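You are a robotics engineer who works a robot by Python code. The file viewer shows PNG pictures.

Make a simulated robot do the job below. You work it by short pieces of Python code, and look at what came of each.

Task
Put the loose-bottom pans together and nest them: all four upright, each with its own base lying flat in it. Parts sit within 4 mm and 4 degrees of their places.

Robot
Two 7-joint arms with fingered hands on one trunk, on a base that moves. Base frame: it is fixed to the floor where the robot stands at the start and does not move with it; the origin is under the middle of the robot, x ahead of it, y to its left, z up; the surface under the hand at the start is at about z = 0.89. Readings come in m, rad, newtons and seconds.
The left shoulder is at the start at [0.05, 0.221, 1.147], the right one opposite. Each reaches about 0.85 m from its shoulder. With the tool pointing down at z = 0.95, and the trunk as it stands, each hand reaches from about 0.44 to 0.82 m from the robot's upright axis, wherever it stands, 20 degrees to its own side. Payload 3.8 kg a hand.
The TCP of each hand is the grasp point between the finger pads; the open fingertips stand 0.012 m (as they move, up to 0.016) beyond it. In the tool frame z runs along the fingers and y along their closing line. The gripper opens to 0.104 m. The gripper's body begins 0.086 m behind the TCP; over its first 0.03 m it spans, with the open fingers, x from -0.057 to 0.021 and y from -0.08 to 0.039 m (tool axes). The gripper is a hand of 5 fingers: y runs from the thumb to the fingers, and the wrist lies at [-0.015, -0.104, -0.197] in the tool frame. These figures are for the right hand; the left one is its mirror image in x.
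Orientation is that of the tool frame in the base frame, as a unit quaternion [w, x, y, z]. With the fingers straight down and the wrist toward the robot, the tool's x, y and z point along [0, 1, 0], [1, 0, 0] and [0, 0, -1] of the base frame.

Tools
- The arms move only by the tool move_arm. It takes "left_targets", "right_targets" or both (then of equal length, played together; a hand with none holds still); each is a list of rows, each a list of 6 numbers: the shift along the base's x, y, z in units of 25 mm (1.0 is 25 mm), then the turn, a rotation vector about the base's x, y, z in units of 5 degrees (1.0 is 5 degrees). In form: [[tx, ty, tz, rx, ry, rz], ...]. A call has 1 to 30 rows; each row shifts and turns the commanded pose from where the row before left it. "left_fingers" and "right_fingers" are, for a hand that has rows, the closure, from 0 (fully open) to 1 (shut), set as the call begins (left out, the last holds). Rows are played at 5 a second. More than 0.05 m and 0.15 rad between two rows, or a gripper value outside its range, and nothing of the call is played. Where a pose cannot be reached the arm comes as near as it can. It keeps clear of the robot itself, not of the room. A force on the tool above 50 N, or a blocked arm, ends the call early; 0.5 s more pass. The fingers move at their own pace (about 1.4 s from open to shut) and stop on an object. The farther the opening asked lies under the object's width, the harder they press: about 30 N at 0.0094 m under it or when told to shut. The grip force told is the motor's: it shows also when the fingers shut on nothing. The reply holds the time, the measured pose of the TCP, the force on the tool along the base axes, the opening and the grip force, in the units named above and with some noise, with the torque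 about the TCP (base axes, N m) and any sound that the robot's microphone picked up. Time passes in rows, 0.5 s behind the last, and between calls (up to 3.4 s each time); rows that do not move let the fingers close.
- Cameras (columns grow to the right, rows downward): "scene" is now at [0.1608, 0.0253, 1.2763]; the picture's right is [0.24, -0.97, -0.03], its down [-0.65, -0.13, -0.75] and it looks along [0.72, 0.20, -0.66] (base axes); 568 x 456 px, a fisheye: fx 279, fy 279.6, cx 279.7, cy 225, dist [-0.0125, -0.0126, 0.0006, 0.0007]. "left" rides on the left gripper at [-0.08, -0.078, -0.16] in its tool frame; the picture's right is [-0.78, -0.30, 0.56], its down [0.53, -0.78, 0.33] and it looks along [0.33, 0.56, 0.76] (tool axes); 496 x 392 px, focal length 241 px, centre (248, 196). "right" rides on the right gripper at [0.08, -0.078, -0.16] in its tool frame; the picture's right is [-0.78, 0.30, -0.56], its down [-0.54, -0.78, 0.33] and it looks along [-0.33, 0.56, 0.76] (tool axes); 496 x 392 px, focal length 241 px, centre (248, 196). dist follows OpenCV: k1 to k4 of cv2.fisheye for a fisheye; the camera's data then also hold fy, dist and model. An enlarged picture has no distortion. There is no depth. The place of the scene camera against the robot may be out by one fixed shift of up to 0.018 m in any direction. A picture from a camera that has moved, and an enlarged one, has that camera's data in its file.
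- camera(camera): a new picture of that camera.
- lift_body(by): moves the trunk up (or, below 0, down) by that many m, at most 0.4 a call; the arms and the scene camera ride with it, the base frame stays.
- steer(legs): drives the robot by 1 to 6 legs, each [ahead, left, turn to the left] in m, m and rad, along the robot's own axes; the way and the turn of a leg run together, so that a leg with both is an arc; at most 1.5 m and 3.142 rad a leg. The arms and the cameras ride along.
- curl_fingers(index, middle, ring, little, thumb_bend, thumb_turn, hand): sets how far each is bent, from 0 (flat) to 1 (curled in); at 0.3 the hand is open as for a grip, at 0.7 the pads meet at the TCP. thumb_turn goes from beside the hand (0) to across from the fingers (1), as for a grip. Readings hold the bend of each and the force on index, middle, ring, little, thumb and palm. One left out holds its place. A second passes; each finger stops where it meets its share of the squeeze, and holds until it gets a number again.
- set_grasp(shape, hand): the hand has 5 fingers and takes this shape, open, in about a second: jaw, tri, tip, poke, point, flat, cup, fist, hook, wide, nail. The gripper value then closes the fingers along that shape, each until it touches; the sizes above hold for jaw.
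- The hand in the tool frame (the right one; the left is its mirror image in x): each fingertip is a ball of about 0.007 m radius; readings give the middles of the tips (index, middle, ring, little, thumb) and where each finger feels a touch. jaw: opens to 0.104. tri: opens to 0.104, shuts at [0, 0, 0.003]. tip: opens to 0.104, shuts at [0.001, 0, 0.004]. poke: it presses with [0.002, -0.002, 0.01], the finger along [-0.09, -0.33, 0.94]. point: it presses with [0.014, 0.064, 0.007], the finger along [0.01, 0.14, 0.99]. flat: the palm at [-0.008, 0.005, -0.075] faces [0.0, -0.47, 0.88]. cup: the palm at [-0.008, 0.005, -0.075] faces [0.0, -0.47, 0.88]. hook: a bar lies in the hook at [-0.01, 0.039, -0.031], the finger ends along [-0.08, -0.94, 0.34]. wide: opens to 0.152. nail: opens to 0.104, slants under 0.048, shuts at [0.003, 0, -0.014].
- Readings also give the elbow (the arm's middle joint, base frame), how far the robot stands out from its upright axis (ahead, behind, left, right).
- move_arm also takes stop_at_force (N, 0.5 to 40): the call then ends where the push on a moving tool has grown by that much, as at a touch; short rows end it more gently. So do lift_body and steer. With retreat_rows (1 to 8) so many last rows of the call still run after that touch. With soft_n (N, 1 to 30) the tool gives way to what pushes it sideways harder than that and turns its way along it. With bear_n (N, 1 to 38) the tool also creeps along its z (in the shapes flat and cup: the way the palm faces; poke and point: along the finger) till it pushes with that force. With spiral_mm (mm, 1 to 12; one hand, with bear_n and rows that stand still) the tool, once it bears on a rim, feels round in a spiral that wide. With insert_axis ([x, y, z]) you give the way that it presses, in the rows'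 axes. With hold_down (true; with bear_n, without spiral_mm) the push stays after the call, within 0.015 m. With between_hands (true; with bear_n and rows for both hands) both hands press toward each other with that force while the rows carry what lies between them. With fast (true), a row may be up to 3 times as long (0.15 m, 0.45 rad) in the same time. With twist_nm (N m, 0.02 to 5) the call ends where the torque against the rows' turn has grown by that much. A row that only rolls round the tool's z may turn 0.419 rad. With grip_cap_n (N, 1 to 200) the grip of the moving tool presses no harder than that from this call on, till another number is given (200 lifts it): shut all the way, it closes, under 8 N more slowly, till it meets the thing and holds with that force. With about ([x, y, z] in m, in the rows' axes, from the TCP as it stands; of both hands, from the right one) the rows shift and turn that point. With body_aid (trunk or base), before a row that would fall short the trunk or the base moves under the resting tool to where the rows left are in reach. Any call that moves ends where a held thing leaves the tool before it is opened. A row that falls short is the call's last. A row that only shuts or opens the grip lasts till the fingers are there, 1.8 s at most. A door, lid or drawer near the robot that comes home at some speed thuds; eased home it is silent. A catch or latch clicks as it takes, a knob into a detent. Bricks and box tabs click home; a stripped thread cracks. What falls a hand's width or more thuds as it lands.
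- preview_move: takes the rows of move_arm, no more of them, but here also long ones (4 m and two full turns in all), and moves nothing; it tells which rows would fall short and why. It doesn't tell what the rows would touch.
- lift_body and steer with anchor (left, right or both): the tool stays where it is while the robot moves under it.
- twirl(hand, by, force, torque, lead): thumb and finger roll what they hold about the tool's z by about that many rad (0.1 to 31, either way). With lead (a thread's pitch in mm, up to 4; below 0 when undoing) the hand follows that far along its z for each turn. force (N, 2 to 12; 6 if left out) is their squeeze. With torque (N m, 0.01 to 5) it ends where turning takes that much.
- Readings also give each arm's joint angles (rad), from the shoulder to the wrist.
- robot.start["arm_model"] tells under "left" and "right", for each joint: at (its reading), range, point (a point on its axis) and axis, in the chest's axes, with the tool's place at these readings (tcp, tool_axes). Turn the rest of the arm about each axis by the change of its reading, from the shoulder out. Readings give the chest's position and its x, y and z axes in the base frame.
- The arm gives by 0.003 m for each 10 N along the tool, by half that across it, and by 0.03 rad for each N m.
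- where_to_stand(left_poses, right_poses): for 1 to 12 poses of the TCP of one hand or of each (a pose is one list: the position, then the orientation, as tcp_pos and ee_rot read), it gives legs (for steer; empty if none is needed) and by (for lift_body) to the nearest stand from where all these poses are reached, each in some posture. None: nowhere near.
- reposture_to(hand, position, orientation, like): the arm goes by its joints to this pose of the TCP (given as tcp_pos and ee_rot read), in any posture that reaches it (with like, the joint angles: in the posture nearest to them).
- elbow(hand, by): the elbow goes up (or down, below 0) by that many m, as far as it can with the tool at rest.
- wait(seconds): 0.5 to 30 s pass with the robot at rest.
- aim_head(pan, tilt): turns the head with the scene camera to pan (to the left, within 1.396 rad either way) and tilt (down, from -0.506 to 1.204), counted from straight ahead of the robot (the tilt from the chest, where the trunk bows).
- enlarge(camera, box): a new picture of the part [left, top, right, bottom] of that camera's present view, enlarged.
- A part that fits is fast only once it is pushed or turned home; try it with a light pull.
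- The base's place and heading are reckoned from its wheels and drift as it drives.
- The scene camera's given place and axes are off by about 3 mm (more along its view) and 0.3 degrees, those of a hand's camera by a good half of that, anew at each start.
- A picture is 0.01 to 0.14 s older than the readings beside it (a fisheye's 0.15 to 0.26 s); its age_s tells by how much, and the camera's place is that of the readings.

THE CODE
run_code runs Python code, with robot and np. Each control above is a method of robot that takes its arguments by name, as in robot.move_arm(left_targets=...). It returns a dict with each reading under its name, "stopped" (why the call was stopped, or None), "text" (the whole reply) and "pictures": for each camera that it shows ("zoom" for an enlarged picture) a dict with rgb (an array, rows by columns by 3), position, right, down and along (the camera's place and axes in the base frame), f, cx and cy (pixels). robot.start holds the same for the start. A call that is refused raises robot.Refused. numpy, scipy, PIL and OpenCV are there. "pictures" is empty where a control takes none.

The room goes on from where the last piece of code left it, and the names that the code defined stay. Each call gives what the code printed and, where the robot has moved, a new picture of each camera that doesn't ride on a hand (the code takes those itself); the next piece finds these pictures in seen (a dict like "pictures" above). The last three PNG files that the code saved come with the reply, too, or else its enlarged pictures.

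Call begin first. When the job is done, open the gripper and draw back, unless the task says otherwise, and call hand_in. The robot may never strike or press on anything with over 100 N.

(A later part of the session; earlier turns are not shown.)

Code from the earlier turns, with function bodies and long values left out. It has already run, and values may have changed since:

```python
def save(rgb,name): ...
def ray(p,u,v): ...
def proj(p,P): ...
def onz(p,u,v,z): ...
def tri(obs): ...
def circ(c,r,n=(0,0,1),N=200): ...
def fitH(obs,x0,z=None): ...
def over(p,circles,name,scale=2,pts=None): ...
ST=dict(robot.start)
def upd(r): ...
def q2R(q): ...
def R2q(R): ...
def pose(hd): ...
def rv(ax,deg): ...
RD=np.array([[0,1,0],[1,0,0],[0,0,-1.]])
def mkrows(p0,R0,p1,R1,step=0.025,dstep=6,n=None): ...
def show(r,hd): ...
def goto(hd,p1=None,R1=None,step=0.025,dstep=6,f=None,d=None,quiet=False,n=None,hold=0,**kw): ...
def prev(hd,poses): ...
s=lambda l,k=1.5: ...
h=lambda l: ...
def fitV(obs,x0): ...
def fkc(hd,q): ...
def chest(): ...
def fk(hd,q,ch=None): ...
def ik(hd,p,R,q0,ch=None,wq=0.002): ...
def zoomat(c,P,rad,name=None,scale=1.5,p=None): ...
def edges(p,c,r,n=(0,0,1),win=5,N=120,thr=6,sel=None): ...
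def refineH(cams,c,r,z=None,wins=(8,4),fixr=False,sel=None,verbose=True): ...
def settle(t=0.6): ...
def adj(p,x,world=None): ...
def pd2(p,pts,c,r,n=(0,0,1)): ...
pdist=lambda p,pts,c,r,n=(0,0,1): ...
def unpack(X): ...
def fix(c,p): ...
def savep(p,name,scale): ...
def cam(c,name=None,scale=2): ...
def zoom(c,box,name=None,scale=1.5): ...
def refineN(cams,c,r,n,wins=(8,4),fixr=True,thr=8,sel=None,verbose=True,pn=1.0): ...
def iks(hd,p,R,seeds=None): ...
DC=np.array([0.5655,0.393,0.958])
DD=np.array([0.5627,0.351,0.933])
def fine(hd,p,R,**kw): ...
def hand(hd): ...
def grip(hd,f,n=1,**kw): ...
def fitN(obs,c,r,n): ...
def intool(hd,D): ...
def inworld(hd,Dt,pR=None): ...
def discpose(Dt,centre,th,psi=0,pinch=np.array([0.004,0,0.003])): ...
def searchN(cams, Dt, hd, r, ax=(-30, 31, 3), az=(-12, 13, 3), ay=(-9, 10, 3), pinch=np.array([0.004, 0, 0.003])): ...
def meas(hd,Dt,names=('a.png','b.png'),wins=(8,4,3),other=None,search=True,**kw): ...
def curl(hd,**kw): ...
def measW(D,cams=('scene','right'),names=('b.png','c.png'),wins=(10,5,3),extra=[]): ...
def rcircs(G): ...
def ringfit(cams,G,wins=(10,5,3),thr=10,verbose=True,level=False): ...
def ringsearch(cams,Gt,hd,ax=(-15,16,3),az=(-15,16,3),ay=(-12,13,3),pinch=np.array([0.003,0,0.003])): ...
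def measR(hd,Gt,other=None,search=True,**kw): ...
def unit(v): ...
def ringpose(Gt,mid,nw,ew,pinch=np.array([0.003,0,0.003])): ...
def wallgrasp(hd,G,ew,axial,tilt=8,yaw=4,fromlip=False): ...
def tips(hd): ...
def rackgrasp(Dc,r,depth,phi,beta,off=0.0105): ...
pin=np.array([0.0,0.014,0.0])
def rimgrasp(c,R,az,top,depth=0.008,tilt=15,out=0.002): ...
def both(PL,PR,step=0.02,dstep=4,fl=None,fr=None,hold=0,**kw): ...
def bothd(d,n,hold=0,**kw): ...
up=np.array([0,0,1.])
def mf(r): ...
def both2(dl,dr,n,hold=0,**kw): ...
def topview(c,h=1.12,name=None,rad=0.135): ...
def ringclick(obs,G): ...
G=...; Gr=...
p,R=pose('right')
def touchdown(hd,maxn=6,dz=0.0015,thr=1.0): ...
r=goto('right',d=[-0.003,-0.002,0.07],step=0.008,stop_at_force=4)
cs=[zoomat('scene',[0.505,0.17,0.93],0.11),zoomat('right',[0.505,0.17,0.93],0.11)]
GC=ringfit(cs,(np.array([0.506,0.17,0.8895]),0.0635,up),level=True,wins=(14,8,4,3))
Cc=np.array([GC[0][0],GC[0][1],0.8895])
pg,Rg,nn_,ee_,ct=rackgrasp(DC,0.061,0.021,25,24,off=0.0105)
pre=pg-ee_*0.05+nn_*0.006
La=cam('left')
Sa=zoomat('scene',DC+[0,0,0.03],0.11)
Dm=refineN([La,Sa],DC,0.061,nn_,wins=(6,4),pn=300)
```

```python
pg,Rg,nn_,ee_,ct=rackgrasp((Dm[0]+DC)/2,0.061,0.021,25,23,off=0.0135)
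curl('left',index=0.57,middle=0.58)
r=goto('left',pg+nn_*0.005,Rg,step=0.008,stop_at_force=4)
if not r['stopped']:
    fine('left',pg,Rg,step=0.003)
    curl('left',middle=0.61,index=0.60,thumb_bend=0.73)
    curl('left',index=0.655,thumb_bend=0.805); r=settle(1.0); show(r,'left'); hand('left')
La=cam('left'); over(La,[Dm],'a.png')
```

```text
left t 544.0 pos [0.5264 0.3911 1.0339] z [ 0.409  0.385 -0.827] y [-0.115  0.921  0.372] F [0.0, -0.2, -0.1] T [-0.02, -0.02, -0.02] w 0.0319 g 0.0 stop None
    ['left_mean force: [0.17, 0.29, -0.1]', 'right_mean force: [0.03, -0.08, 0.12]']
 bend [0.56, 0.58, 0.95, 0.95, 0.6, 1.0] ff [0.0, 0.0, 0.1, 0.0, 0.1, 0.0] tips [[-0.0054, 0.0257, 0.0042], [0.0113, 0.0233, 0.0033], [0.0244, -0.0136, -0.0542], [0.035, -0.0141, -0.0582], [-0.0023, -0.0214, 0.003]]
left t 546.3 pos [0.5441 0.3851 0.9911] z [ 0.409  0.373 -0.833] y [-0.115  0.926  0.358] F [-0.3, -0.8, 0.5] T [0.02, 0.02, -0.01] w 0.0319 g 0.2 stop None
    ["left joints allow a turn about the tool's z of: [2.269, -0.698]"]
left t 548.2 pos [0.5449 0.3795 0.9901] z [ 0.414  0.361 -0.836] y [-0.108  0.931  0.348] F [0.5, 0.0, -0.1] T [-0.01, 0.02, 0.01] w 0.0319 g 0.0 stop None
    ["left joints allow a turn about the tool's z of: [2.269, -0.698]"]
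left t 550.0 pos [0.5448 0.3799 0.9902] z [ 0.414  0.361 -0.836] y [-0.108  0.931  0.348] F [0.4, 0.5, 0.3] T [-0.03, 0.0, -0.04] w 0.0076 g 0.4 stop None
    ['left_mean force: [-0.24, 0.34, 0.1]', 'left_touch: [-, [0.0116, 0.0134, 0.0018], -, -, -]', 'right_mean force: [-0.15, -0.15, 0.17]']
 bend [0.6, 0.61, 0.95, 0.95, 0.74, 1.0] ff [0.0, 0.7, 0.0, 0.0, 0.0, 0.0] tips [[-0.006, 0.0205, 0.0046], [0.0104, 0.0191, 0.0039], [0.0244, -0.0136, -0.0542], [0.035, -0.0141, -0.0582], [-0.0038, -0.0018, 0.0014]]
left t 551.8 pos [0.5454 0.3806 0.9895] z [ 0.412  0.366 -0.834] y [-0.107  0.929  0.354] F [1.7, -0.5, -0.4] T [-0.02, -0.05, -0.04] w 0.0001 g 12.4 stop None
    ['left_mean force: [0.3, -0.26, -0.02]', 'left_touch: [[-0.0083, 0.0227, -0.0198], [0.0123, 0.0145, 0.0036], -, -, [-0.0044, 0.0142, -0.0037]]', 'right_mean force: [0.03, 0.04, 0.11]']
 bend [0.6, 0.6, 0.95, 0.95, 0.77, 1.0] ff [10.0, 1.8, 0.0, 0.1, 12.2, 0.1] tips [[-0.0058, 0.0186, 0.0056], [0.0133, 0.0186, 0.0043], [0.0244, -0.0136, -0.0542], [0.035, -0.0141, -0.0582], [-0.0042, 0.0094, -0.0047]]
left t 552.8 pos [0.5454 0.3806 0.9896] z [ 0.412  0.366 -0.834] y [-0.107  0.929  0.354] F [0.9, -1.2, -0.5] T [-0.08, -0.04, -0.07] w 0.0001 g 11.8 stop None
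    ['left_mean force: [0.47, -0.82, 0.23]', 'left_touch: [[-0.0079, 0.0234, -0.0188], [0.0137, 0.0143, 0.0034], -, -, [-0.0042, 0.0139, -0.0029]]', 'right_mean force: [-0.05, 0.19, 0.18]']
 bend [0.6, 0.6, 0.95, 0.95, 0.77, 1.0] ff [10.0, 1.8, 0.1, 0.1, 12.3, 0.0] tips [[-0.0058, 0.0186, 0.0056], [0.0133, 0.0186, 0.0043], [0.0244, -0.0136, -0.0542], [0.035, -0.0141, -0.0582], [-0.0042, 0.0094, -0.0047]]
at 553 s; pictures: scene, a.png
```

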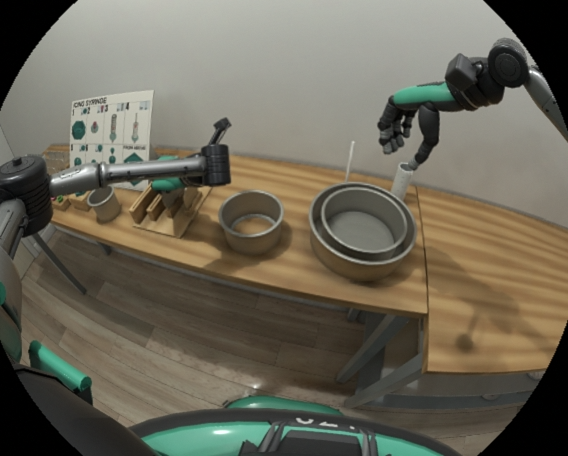

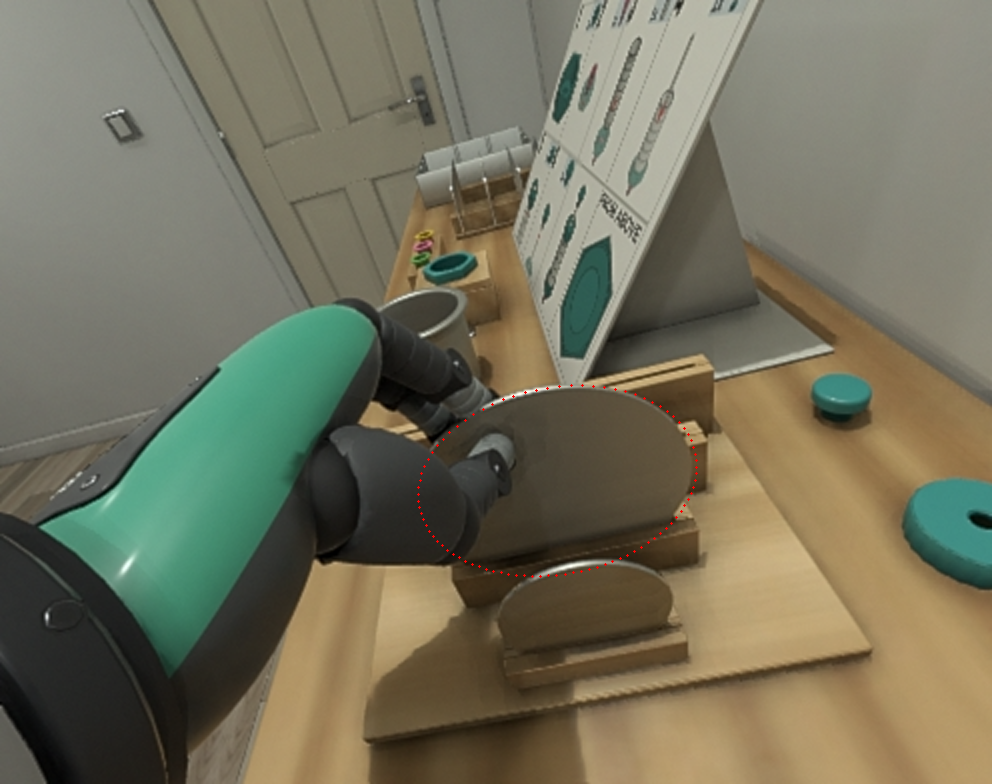

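```python
Dt=intool('left',Dm); p,R=pose('left')
r=goto('left',p+[0,0.001,0.04],R,step=0.005,stop_at_force=8,hold=2); hand('left')
r=goto('left',p+[-0.01,0.002,0.12],R,step=0.015,hold=2); hand('left')
Dt,D,cs=meas('left',Dt,ax=(-9,10,3),az=(-12,13,3),ay=(-24,25,3),pinch=ct,names=None)
P1=discpose(Dt,[0.52,0.26,1.08],60,pinch=pin); P2=discpose(Dt,[Cc[0],Cc[1]-0.002,1.025],42,pinch=pin); P3=discpose(Dt,[Cc[0],Cc[1]-0.01,0.934],42,pinch=pin)
goto('right',[0.47,-0.06,1.13],rv('z',42)@RD,quiet=True)
pr_=prev('left',[P1,P2,P3])
if 'every row' in pr_['text']:
    goto('left',*P1,step=0.02,dstep=3); fine('left',*P2,step=0.015,dstep=3); hand('left'); print(ST['left_joint angles'])
    Dt,D,cs=meas('left',Dt,other='right',ax=(-12,4,3),az=(-6,7,3),ay=(-6,7,3),pinch=pin)
```

```text
left t 555.4 pos [0.5464 0.3812 1.029 ] z [ 0.411  0.367 -0.835] y [-0.107  0.928  0.356] F [-0.3, 0.2, -0.7] T [0.01, -0.03, 0.0] w 0.0001 g 11.3 stop None
    ['left_mean force: [-0.04, -0.5, -0.26]', 'left_touch: [[-0.0058, 0.0135, 0.0041], [0.0128, 0.0138, 0.0036], -, -, [-0.0043, 0.0153, -0.0025]]', 'right_mean force: [0.2, 0.15, -0.17]', "left joints allow a turn about the tool's z of: [2.094, -0.524]"]
 bend [0.6, 0.6, 0.95, 0.95, 0.77, 1.0] ff [9.5, 2.2, 0.0, 0.1, 11.7, 0.0] tips [[-0.0058, 0.0186, 0.0056], [0.0133, 0.0186, 0.0043], [0.0244, -0.0136, -0.0542], [0.035, -0.0141, -0.0582], [-0.0042, 0.0094, -0.0047]]
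left t 557.3 pos [0.5354 0.3835 1.11  ] z [ 0.411  0.367 -0.835] y [-0.107  0.928  0.356] F [0.3, 0.0, -0.3] T [0.01, 0.0, 0.0] w 0.0001 g 12.2 stop None
    ['left_mean force: [-0.36, -0.06, -0.59]', 'left_touch: [[-0.0055, 0.0134, 0.0042], [0.013, 0.0141, 0.0033], -, -, [-0.0038, 0.0155, -0.0041]]', 'right_mean force: [0.15, 0.21, -0.2]', "left joints allow a turn about the tool's z of: [5.236, -0.524]"]
 bend [0.6, 0.6, 0.95, 0.95, 0.77, 1.0] ff [9.6, 2.2, 0.0, 0.0, 11.7, 0.0] tips [[-0.0058, 0.0186, 0.0056], [0.0133, 0.0186, 0.0043], [0.0244, -0.0136, -0.0542], [0.035, -0.0141, -0.0582], [-0.0042, 0.0094, -0.0047]]
[(605, 0, 3, 6), (582, 0, 0, 6), (566, 0, 0, 3)]
[0.5519 0.3964 1.078  0.061 ] [0.0372 0.9978 0.0542] n [84, 89] inl 0.7
tool [-0.0009 -0.0011  0.0382] [0.0004 0.9416 0.3367] tilt 86.9
5 every row is in reach
left fingertips at the last pose, as now bent (base frame): [[0.509, 0.193, 0.952], [0.49, 0.193, 0.952], [0.48, 0.193, 1.02], [0.469, 0.195, 1.024], [0.507, 0.19, 0.965]]
left t 562.2 pos [0.5195 0.2665 1.1165] z [-0.015 -0.187 -0.982] y [ 0.011  0.982 -0.187] F [-0.5, 0.0, -0.3] T [-0.03, 0.01, 0.02] w 0.0001 g 11.6 stop None
    ['left_touch: [[-0.0058, 0.015, 0.0039], [0.0128, 0.0138, 0.003], -, -, [-0.0036, 0.0152, -0.0043]]', "left joints allow a turn about the tool's z of: [4.014, -1.222]"]
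left t 565.3 pos [0.5027 0.1883 1.0609] z [-0.022 -0.473 -0.881] y [ 0.007  0.881 -0.473] F [-0.1, 0.3, -0.6] T [0.01, 0.02, 0.01] w 0.0001 g 12.0 stop None
    ['left_touch: [[-0.0063, 0.0146, 0.004], [0.0136, 0.0135, 0.0036], -, -, [-0.0044, 0.0147, -0.0039]]', "left joints allow a turn about the tool's z of: [4.712, -1.047]"]
 bend [0.59, 0.6, 0.95, 0.95, 0.77, 1.0] ff [9.7, 2.5, 0.0, 0.1, 11.6, 0.0] tips [[-0.0058, 0.0186, 0.0056], [0.0136, 0.0201, 0.0055], [0.0244, -0.0136, -0.0542], [0.035, -0.0141, -0.0582], [-0.0038, 0.0099, -0.0056]]
[1.662, 0.798, -1.613, 1.618, 1.513, -1.688, 2.365]
[(959, -3, -3, 0), (938, -3, 0, 0), (890, -3, 0, -3)]
[0.5034 0.1718 1.0255 0.061 ] [-0.0213  0.684  -0.7292] n [70, 102, 113] inl 0.75
tool [-0.0017  0.0022  0.0389] [0.0206 0.9475 0.3192] tilt 43.2
at 566 s; pictures: scene, a.png, b.png, c.png
```

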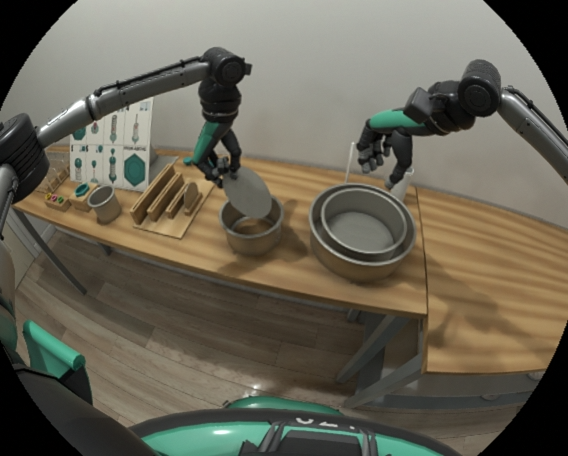

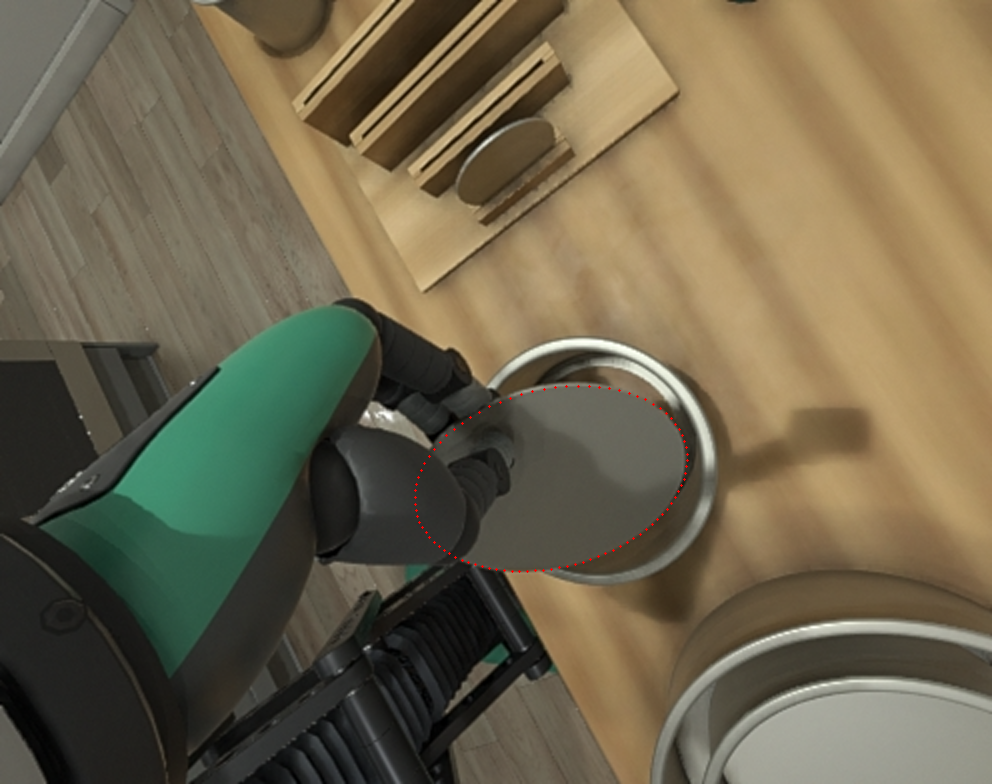

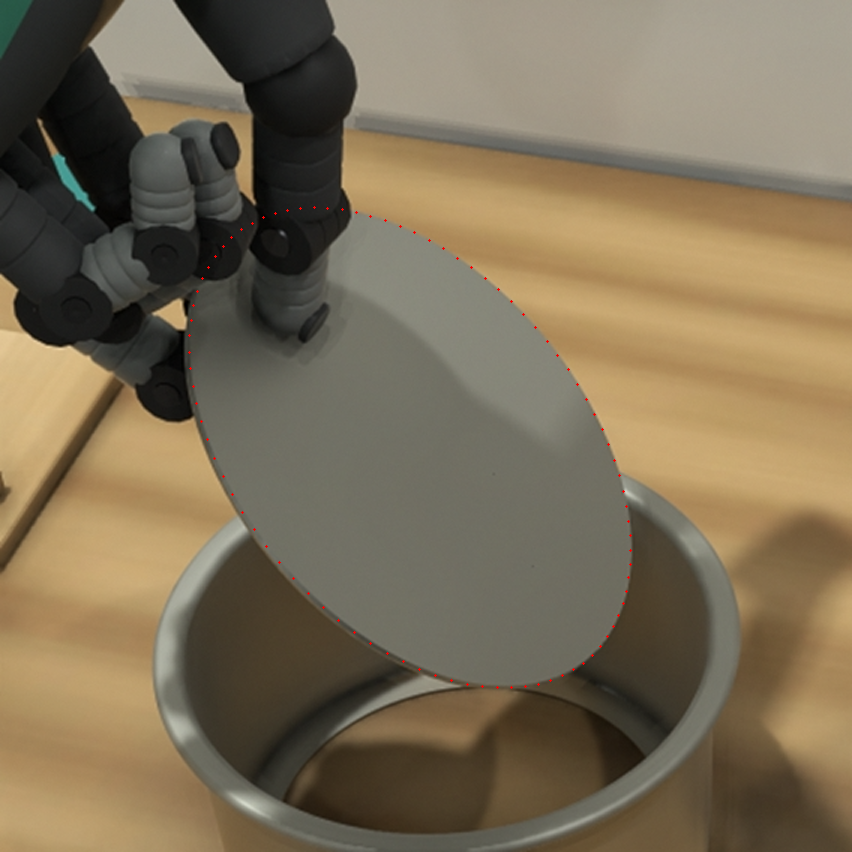

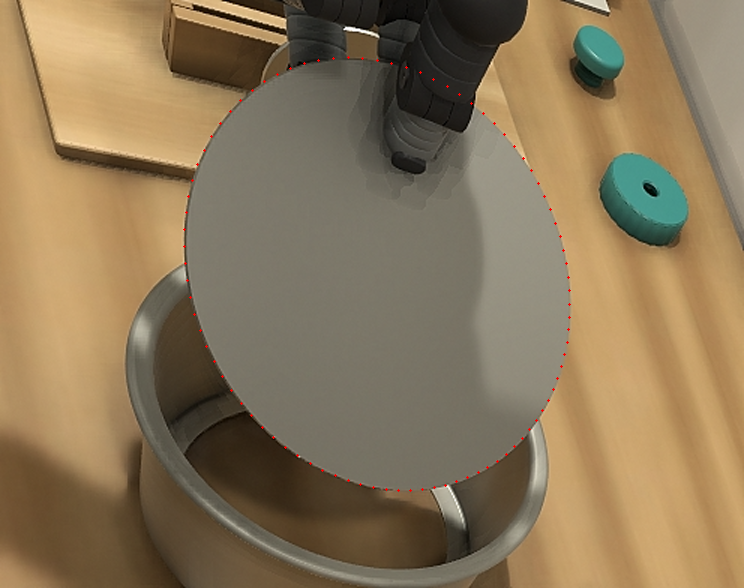

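```python
th=42.5
r=fine('left',*discpose(Dt,[Cc[0],Cc[1]-0.002,0.985],th,pinch=pin),step=0.008,dstep=1,stop_at_force=3.5)
Dt,D,cs=meas('left',Dt,other='right',search=False,names=None)
r=fine('left',*discpose(Dt,[Cc[0],Cc[1]-0.004,0.955],th,pinch=pin),step=0.004,dstep=1,stop_at_force=3.5)
if not r['stopped']: r=fine('left',*discpose(Dt,[Cc[0],Cc[1]-0.012,0.942],th,pinch=pin),step=0.002,dstep=1,stop_at_force=3.5)
if not r['stopped']: r=fine('left',*discpose(Dt,[Cc[0],Cc[1]-0.012,0.934],th,pinch=pin),step=0.002,dstep=1,stop_at_force=3.5)
hand('left')
Dt,D,cs=meas('left',Dt,other='right',search=False)
xc=refineH(cs[1:],[Cc[0],Cc[1],0.9648],0.0707,fixr=True); r=settle(1); show(r,'left')
```

```text
left t 569.7 pos [0.5017 0.186  1.0199] z [-0.036 -0.483 -0.875] y [ 0.034  0.874 -0.484] F [-0.1, -0.1, -0.5] T [0.04, -0.02, 0.0] w 0.0001 g 11.6 stop None
    ['left_touch: [[-0.0057, 0.0149, 0.0041], [0.0128, 0.0136, 0.0028], -, -, [-0.0038, 0.0158, -0.0041]]', "left joints allow a turn about the tool's z of: [1.745, -1.396]"]
[0.5034 0.1691 0.9855 0.061 ] [ 0.0012  0.6585 -0.7526] n [60, 104, 111] inl 0.78
tool [-0.0031  0.002   0.0381] [0.0188 0.9403 0.3399] tilt 41.2
left t 573.9 pos [0.5009 0.1863 0.9893] z [-0.071 -0.462 -0.884] y [ 0.044  0.884 -0.466] F [1.4, 0.1, -0.5] T [0.03, -0.01, 0.01] w 0.0001 g 11.4 stop None
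    ['left_touch: [[-0.0064, 0.0154, 0.0041], [0.0129, 0.0145, 0.0027], -, -, [-0.0036, 0.0152, -0.0037]]', "left joints allow a turn about the tool's z of: [1.745, -1.222]"]
left t 578.7 pos [0.5025 0.1755 0.9793] z [-0.069 -0.462 -0.884] y [ 0.047  0.884 -0.466] F [0.0, -0.2, -1.0] T [0.03, -0.01, 0.0] w 0.0001 g 12.0 stop None
    ['left_touch: [[-0.0055, 0.0145, 0.0036], [0.0129, 0.0147, 0.0031], -, -, [-0.0044, 0.0152, -0.0045]]', "left joints allow a turn about the tool's z of: [1.571, -1.222]"]
left t 582.0 pos [0.5022 0.1758 0.9687] z [-0.069 -0.464 -0.883] y [ 0.047  0.883 -0.467] F [0.4, -0.3, -0.9] T [0.04, 0.0, -0.01] w 0.0001 g 14.0 stop None
    ['left_touch: [[-0.0075, 0.0146, 0.0037], [0.0097, 0.0152, 0.0023], -, -, [-0.0037, 0.0152, -0.0037]]', "left joints allow a turn about the tool's z of: [1.571, -1.222]"]
 bend [0.59, 0.61, 0.95, 0.95, 0.78, 1.0] ff [10.1, 4.1, 0.0, 0.0, 13.4, 0.0] tips [[-0.0058, 0.0186, 0.0056], [0.0107, 0.0194, 0.0027], [0.0244, -0.0136, -0.0542], [0.035, -0.0141, -0.0582], [-0.0034, 0.0111, -0.0061]]
[0.5022 0.1603 0.9337 0.061 ] [-0.0439  0.682  -0.73  ] n [25, 45, 63] inl 0.78
tool [-0.0024  0.0026  0.0382] [0.0651 0.9412 0.3315] tilt 43.1
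[0.5016 0.1688 0.9647 0.0707] n [105, 100] inl 0.62
left t 584.1 pos [0.5023 0.1758 0.9687] z [-0.069 -0.464 -0.883] y [ 0.047  0.883 -0.467] F [-0.5, 1.0, -0.2] T [0.02, 0.01, 0.04] w 0.0001 g 13.8 stop None
    ['left_mean force: [0.08, 0.67, -0.5]', 'left_touch: [[-0.0075, 0.0153, 0.0034], [0.0097, 0.0157, 0.0024], -, -, [-0.0032, 0.0141, -0.0034]]', 'right_mean force: [0.2, 0.21, 0.22]']
at 584 s; pictures: scene, a.png, b.png, c.png
```

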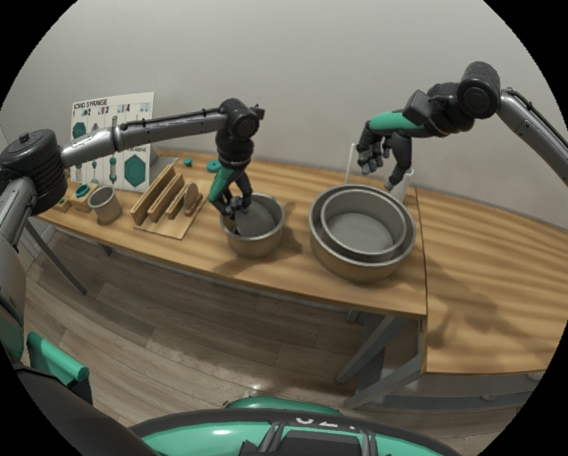

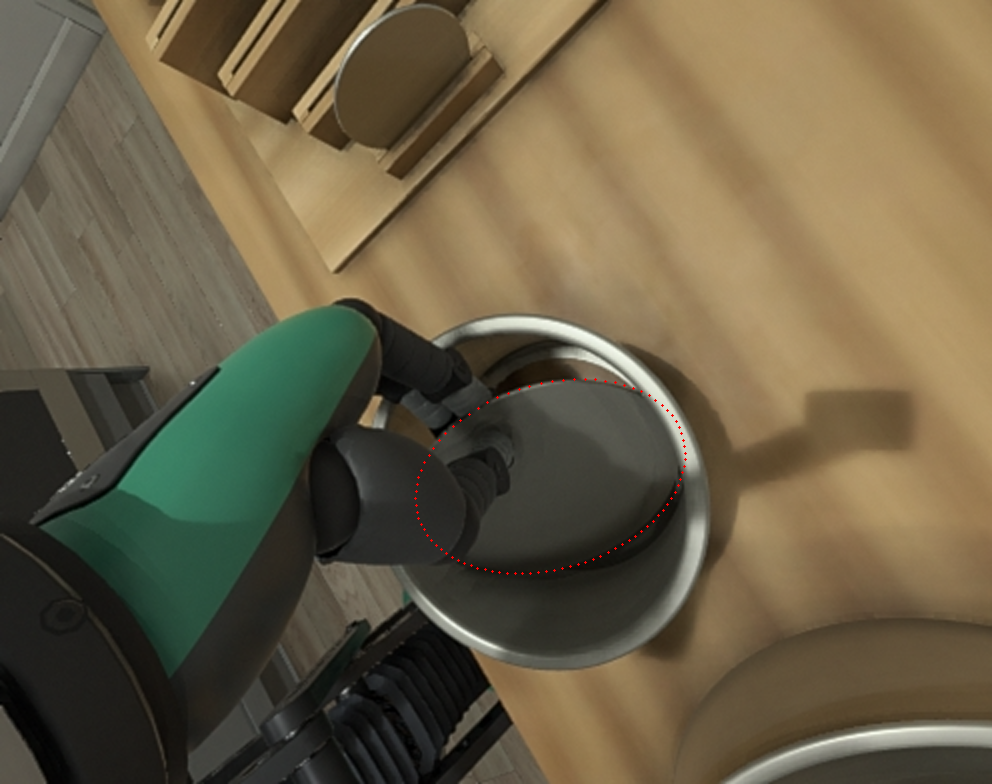

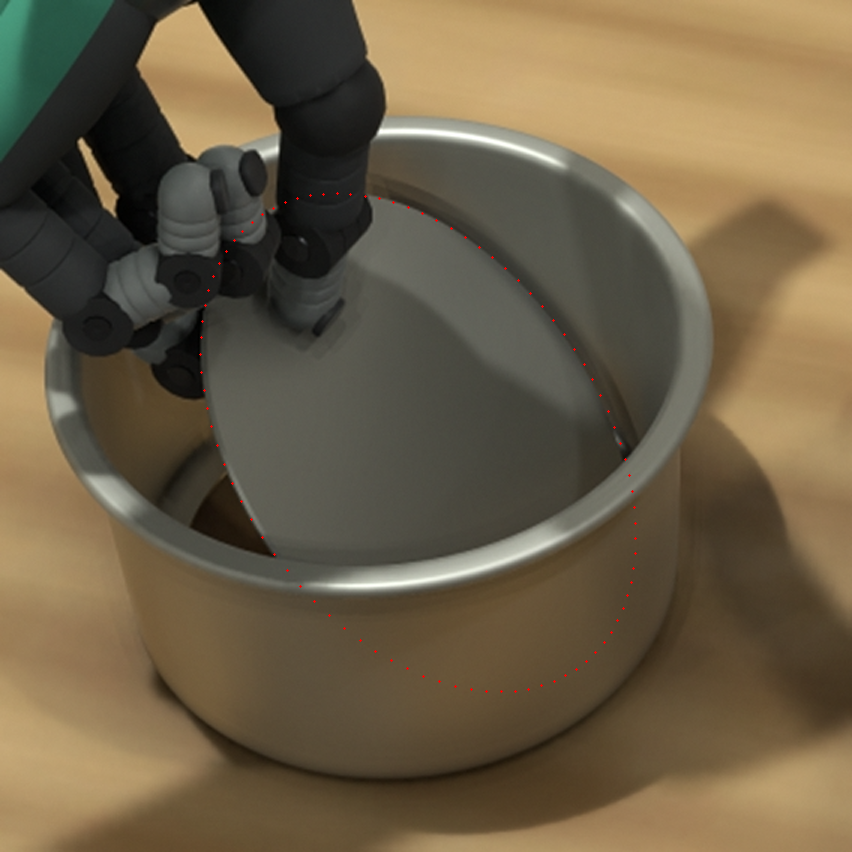

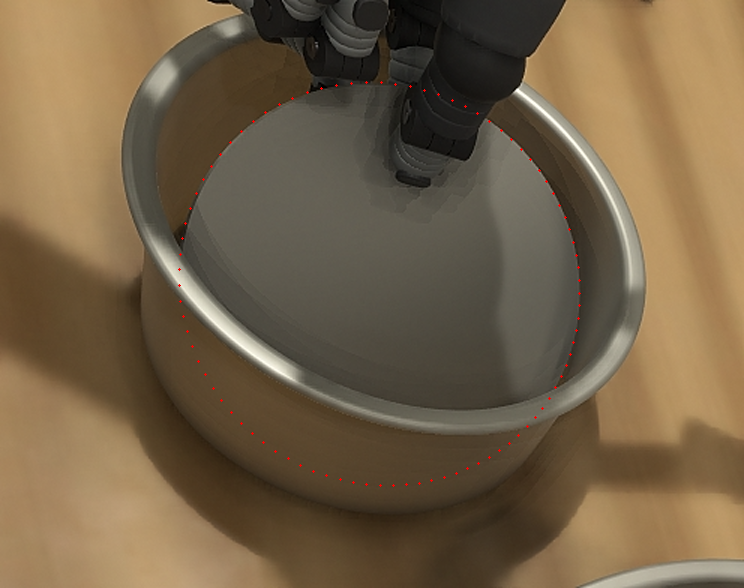

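```python
Cc=np.array([xc[0],xc[1],0.8895])
th=39.0; zc=0.8935+0.061*np.sin(np.radians(th))
goto('left',d=[0,0,0.003],step=0.001,quiet=True)
r=fine('left',*discpose(Dt,[Cc[0],Cc[1]-0.010,zc+0.004],th,pinch=pin),step=0.002,dstep=1,stop_at_force=3.5)
if not r['stopped']: r=fine('left',*discpose(Dt,[Cc[0],Cc[1]-0.010,zc],th,pinch=pin),step=0.001,dstep=1,stop_at_force=3.5)
hand('left')
Dt,D,cs=meas('left',Dt,other='right',search=False)
xc=refineH(cs[1:],[Cc[0],Cc[1],0.9648],0.0707,fixr=True); r=settle(1); show(r,'left')
```

```text
left t 587.1 pos [0.4988 0.1752 0.9728] z [-0.036 -0.517 -0.855] y [ 0.077  0.852 -0.518] F [1.5, -0.7, 1.8] T [0.19, 0.0, -0.06] w 0.0001 g 14.8 stop stopped in row 5 (left hand): the force on the tool changed by as much as was asked; the commanded pose now lies on the row's line, as far along as the tool got
    ['left_touch: [[-0.0066, 0.0156, 0.0041], [0.0105, 0.0157, 0.0018], -, -, [-0.0038, 0.0166, -0.0045]]', "left joints allow a turn about the tool's z of: [1.571, -1.396]", "stopped in row 5 (left hand): the force on the tool changed by as much as was asked; the commanded pose now lies on the row's line, as far along as the tool got"]
 bend [0.58, 0.6, 0.95, 0.95, 0.78, 1.0] ff [9.6, 7.4, 0.0, 0.0, 12.9, 0.0] tips [[-0.0069, 0.0198, 0.006], [0.0113, 0.0202, 0.003], [0.0244, -0.0136, -0.0542], [0.035, -0.0141, -0.0582], [-0.004, 0.0114, -0.0059]]
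[0.5006 0.1591 0.9368 0.061 ] [ 0.0125  0.6406 -0.7678] n [30, 43, 62] inl 0.78
tool [-0.0028  0.0046  0.0388] [0.043  0.9427 0.3307] tilt 39.8
[0.5001 0.1693 0.9646 0.0707] n [106, 107] inl 0.66
left t 588.7 pos [0.4989 0.1752 0.9724] z [-0.041 -0.512 -0.858] y [ 0.074  0.855 -0.513] F [0.7, -0.9, 3.6] T [0.22, -0.03, 0.0] w 0.0001 g 15.6 stop None
    ['left_mean force: [0.73, -0.83, 2.81]', 'left_touch: [[-0.0075, 0.0168, 0.0047], [0.0115, 0.0157, 0.0027], -, -, [-0.0037, 0.0165, -0.0053]]', 'right_mean force: [-0.2, 0.15, 0.23]']
at 589 s; pictures: scene, a.png, b.png, c.png
```

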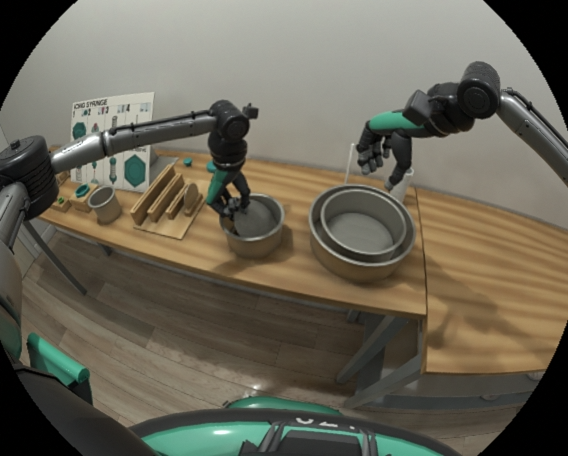

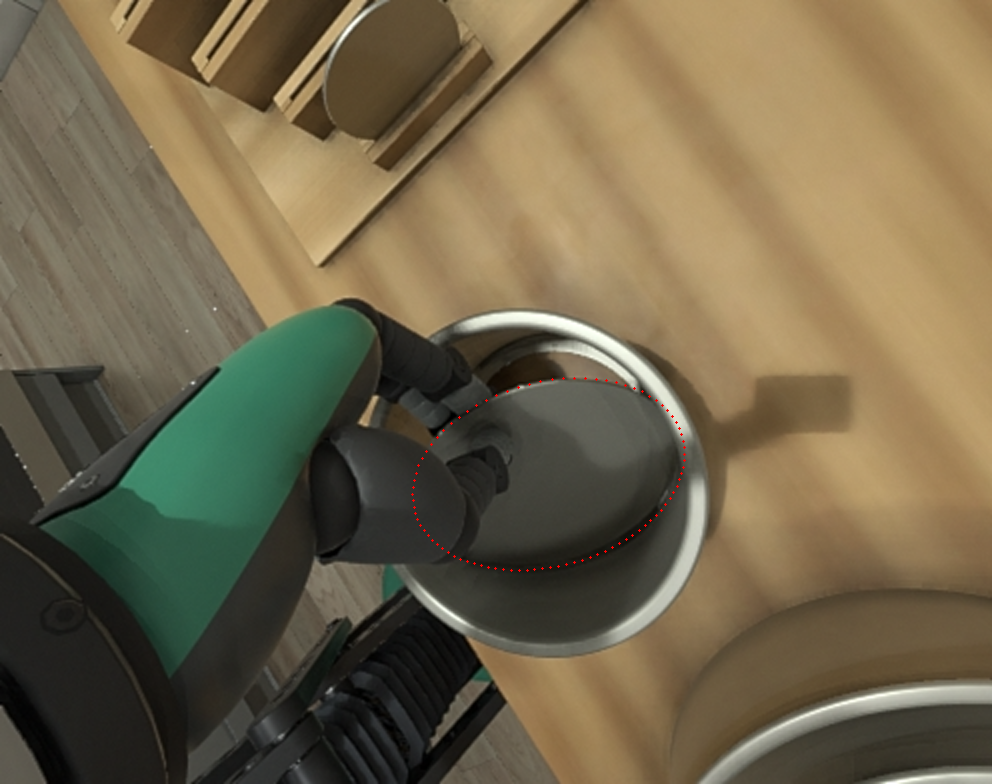

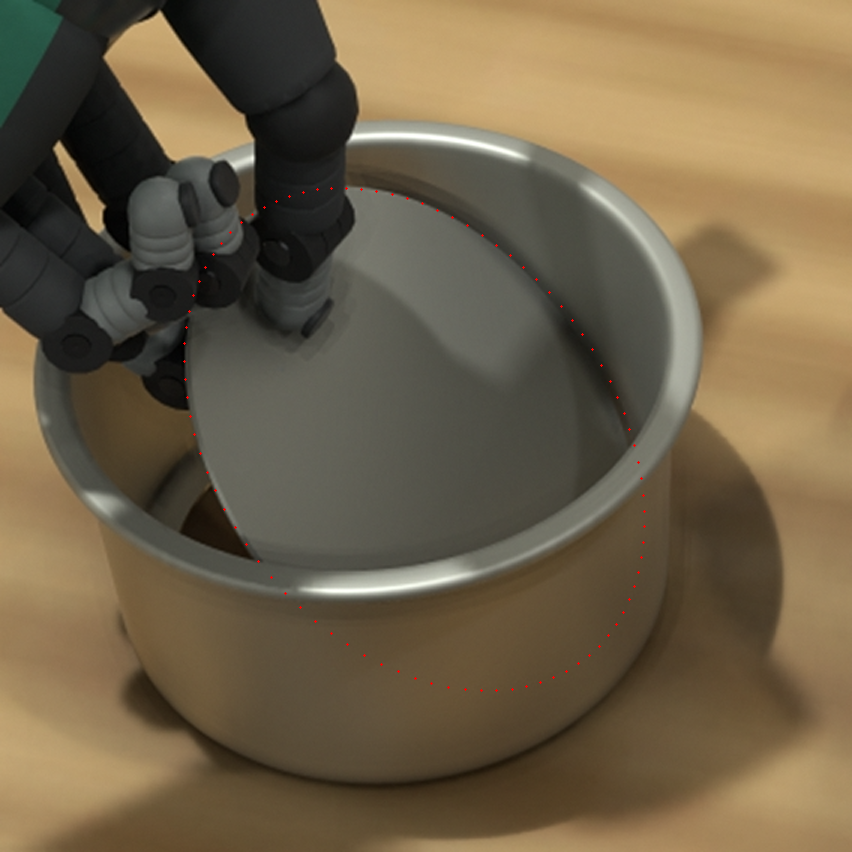

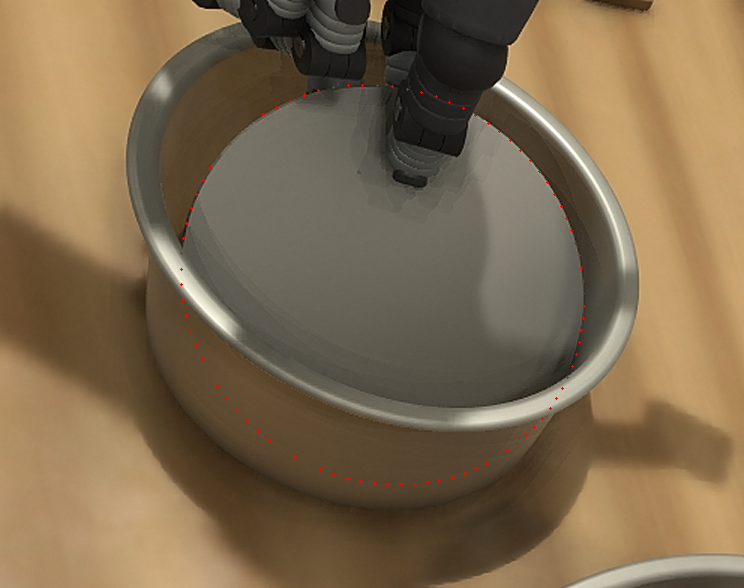

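```python
Cc=np.array([xc[0],xc[1],0.8895])
th=42.3; zc=0.8935+0.061*np.sin(np.radians(th))
r=fine('left',*discpose(Dt,[Cc[0],Cc[1]-0.0115,zc+0.003],th,pinch=pin),step=0.001,dstep=1)
r=goto('left',*discpose(Dt,[Cc[0],Cc[1]-0.0125,zc-0.0005],th,pinch=pin),step=0.001,dstep=1,hold=4)
hand('left')
Dt,D,cs=meas('left',Dt,other='right',search=False)
xc=refineH(cs[1:],[Cc[0],Cc[1],0.9648],0.0707,fixr=True); r=settle(1); show(r,'left')
```

```text
left t 591.5 pos [0.4973 0.1707 0.976 ] z [-0.056 -0.471 -0.88 ] y [ 0.066  0.878 -0.474] F [0.0, -0.3, -1.6] T [-0.01, -0.02, -0.03] w 0.0001 g 15.1 stop None
    ['left_touch: [[-0.0076, 0.016, 0.0032], [0.0109, 0.0141, 0.0037], -, -, [-0.0032, 0.016, -0.0052]]', "left joints allow a turn about the tool's z of: [1.571, -1.222]"]
left t 594.1 pos [0.5001 0.1714 0.9693] z [-0.058 -0.471 -0.88 ] y [ 0.066  0.878 -0.474] F [-0.7, 1.2, 0.6] T [0.01, 0.03, 0.01] w 0.0001 g 14.9 stop None
    ['left_mean force: [-0.67, 0.46, -0.13]', 'left_touch: [[-0.0068, 0.0161, 0.0043], [0.0115, 0.0139, 0.0031], -, -, [-0.003, 0.0165, -0.0053]]', 'right_mean force: [0.09, 0.24, -0.05]', "left joints allow a turn about the tool's z of: [1.571, -1.222]"]
 bend [0.58, 0.61, 0.95, 0.95, 0.78, 1.0] ff [10.8, 4.5, 0.0, 0.0, 14.9, 0.1] tips [[-0.0069, 0.0198, 0.006], [0.012, 0.0189, 0.0051], [0.0244, -0.0136, -0.0542], [0.035, -0.0141, -0.0582], [-0.0043, 0.0115, -0.006]]
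[0.4998 0.156  0.9346 0.061 ] [-0.0665  0.6663 -0.7427] n [33, 41, 62] inl 0.62
tool [-0.0017  0.0029  0.0379] [0.1084 0.9328 0.3436] tilt 42.0
[0.4979 0.1661 0.9647 0.0707] n [106, 100] inl 0.63
left t 595.7 pos [0.5001 0.1714 0.9694] z [-0.058 -0.471 -0.88 ] y [ 0.066  0.878 -0.474] F [-0.5, -0.7, -0.7] T [0.03, 0.0, -0.02] w 0.0001 g 15.0 stop None
    ['left_mean force: [-0.17, 0.44, 0.06]', 'left_touch: [[-0.0068, 0.0154, 0.004], [0.0112, 0.014, 0.0031], -, -, [-0.0027, 0.0159, -0.0046]]', 'right_mean force: [0.08, 0.19, -0.07]']
at 596 s; pictures: scene, a.png, b.png, c.png
```

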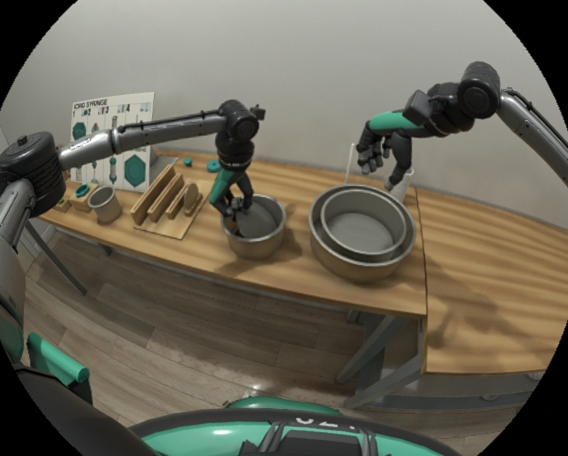

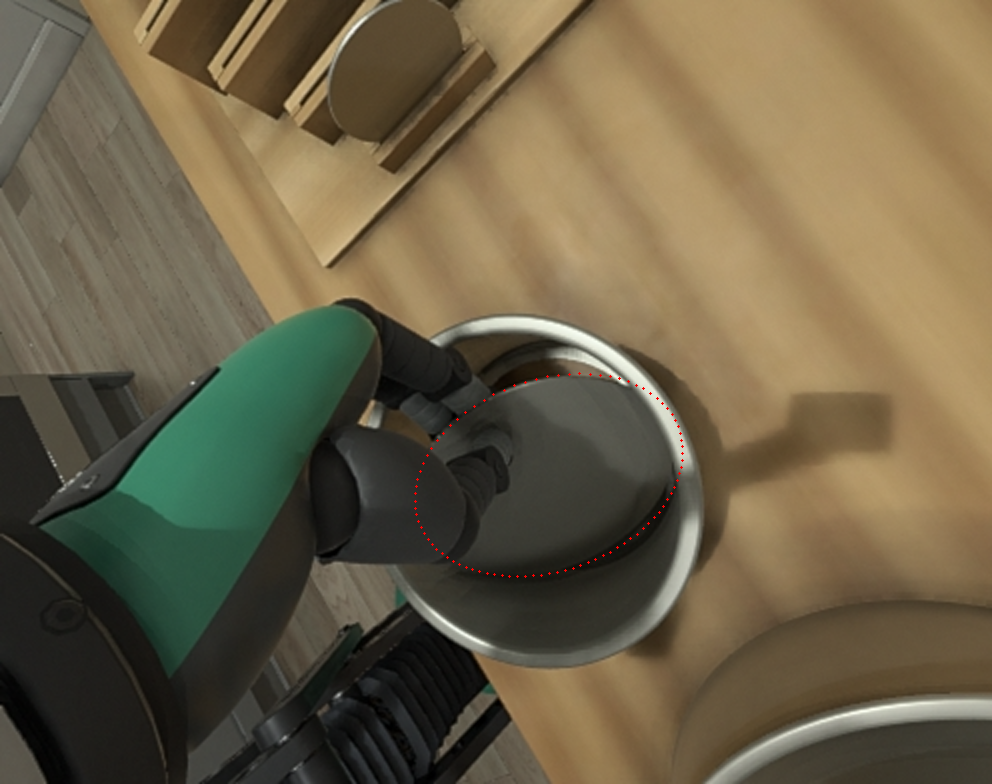

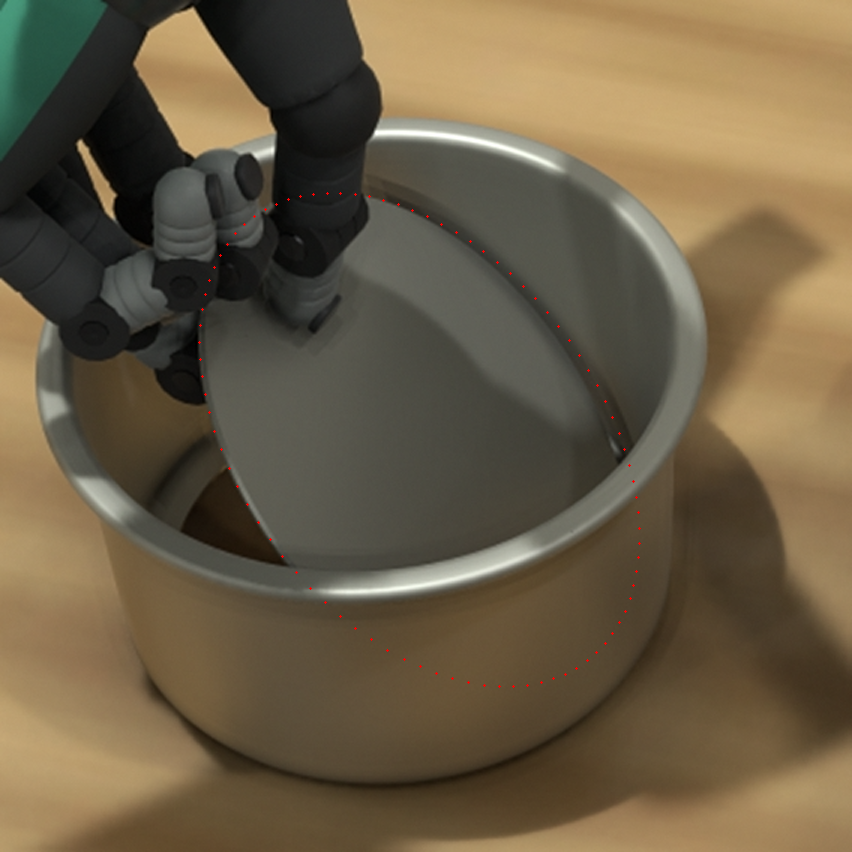

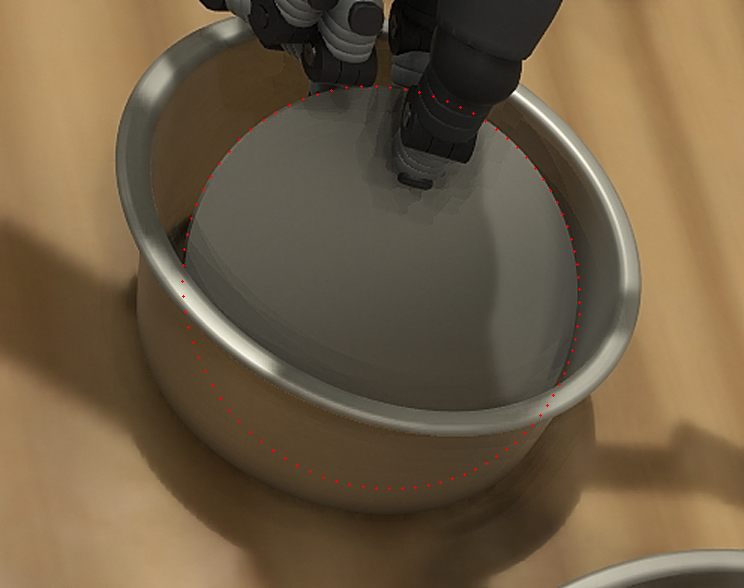

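```python
curl('left',thumb_bend=0.58)
D,cs=measW(D,wins=(5,3))
r=goto('left',d=[0,0.010,0.008],step=0.002,hold=2)
D,cs=measW(D,wins=(6,3))
```

```text
left t 596.8 pos [0.5002 0.1713 0.9693] z [-0.058 -0.473 -0.879] y [ 0.066  0.877 -0.476] F [0.1, -0.5, -0.4] T [0.0, 0.03, 0.0] w 0.0269 g 0.3 stop None
    ['left_mean force: [-0.46, 0.17, -0.17]', 'right_mean force: [0.1, -0.16, -0.03]']
 bend [0.58, 0.61, 0.95, 0.95, 0.58, 1.0] ff [0.2, 0.1, 0.0, 0.1, 0.1, 0.0] tips [[-0.0069, 0.0198, 0.006], [0.0105, 0.0192, 0.004], [0.0244, -0.0136, -0.0542], [0.035, -0.0141, -0.0582], [0.0011, -0.0197, 0.0023]]
[0.5001 0.1558 0.9338 0.061 ] [-0.0532  0.6973 -0.7148] n [39, 61] inl 0.84
tilt 44.4 low [0.5034 0.1124 0.8911]
left t 599.1 pos [0.4992 0.1823 0.9761] z [-0.059 -0.473 -0.879] y [ 0.07   0.876 -0.476] F [1.4, 0.6, 0.4] T [0.02, 0.01, -0.02] w 0.0263 g 0.1 stop None
    ['left_mean force: [0.21, 0.32, -0.34]', 'right_mean force: [0.09, -0.31, 0.16]', "left joints allow a turn about the tool's z of: [1.571, -1.222]"]
[0.4993 0.157  0.9325 0.061 ] [-0.027   0.704  -0.7097] n [48, 66] inl 0.91
tilt 44.8 low [0.501  0.1138 0.8896]
at 600 s; pictures: scene, b.png, c.png
```

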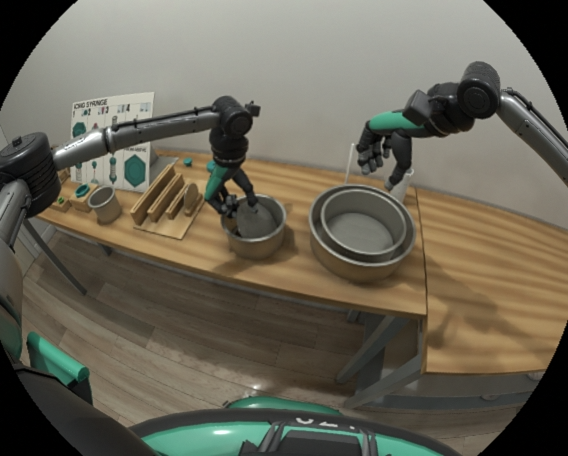

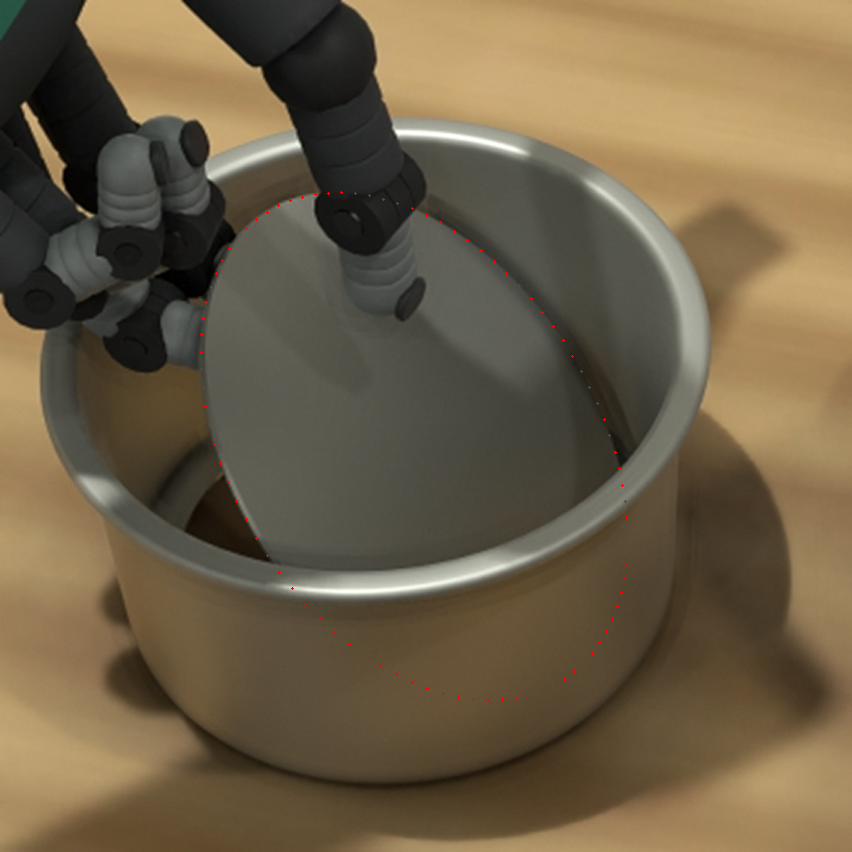

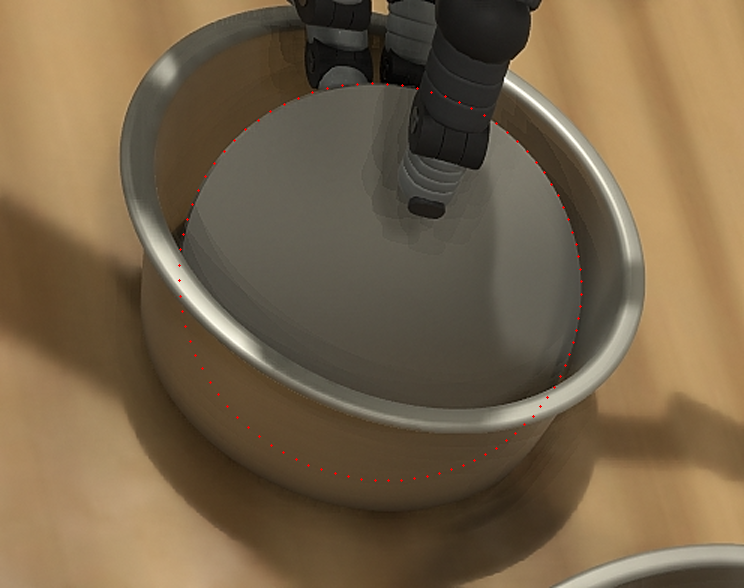

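```python
xc=refineH(cs,[Cc[0]-0.002,Cc[1]-0.003,0.9648],0.0707,fixr=True)
def bright(p,g=0.55,k=1.0):
    q=dict(p); im=p['rgb'].astype(float); lo,hi=np.percentile(im,[1,90]); q['rgb']=(np.clip((im-lo)/(hi-lo),0,1)**0.8*255).astype(np.uint8); return q
a=zoomat('left',[xc[0],xc[1]-0.045,0.895],0.05); b=bright(a); savep(b,'a.png',2)
over(b,[([xc[0],xc[1],0.891],0.0523),([xc[0],xc[1],0.891],0.0635),D],'b.png',2)
```

```text
[0.4982 0.1653 0.9645 0.0707] n [113, 105] inl 0.66
at 600 s; pictures: a.png, b.png
```

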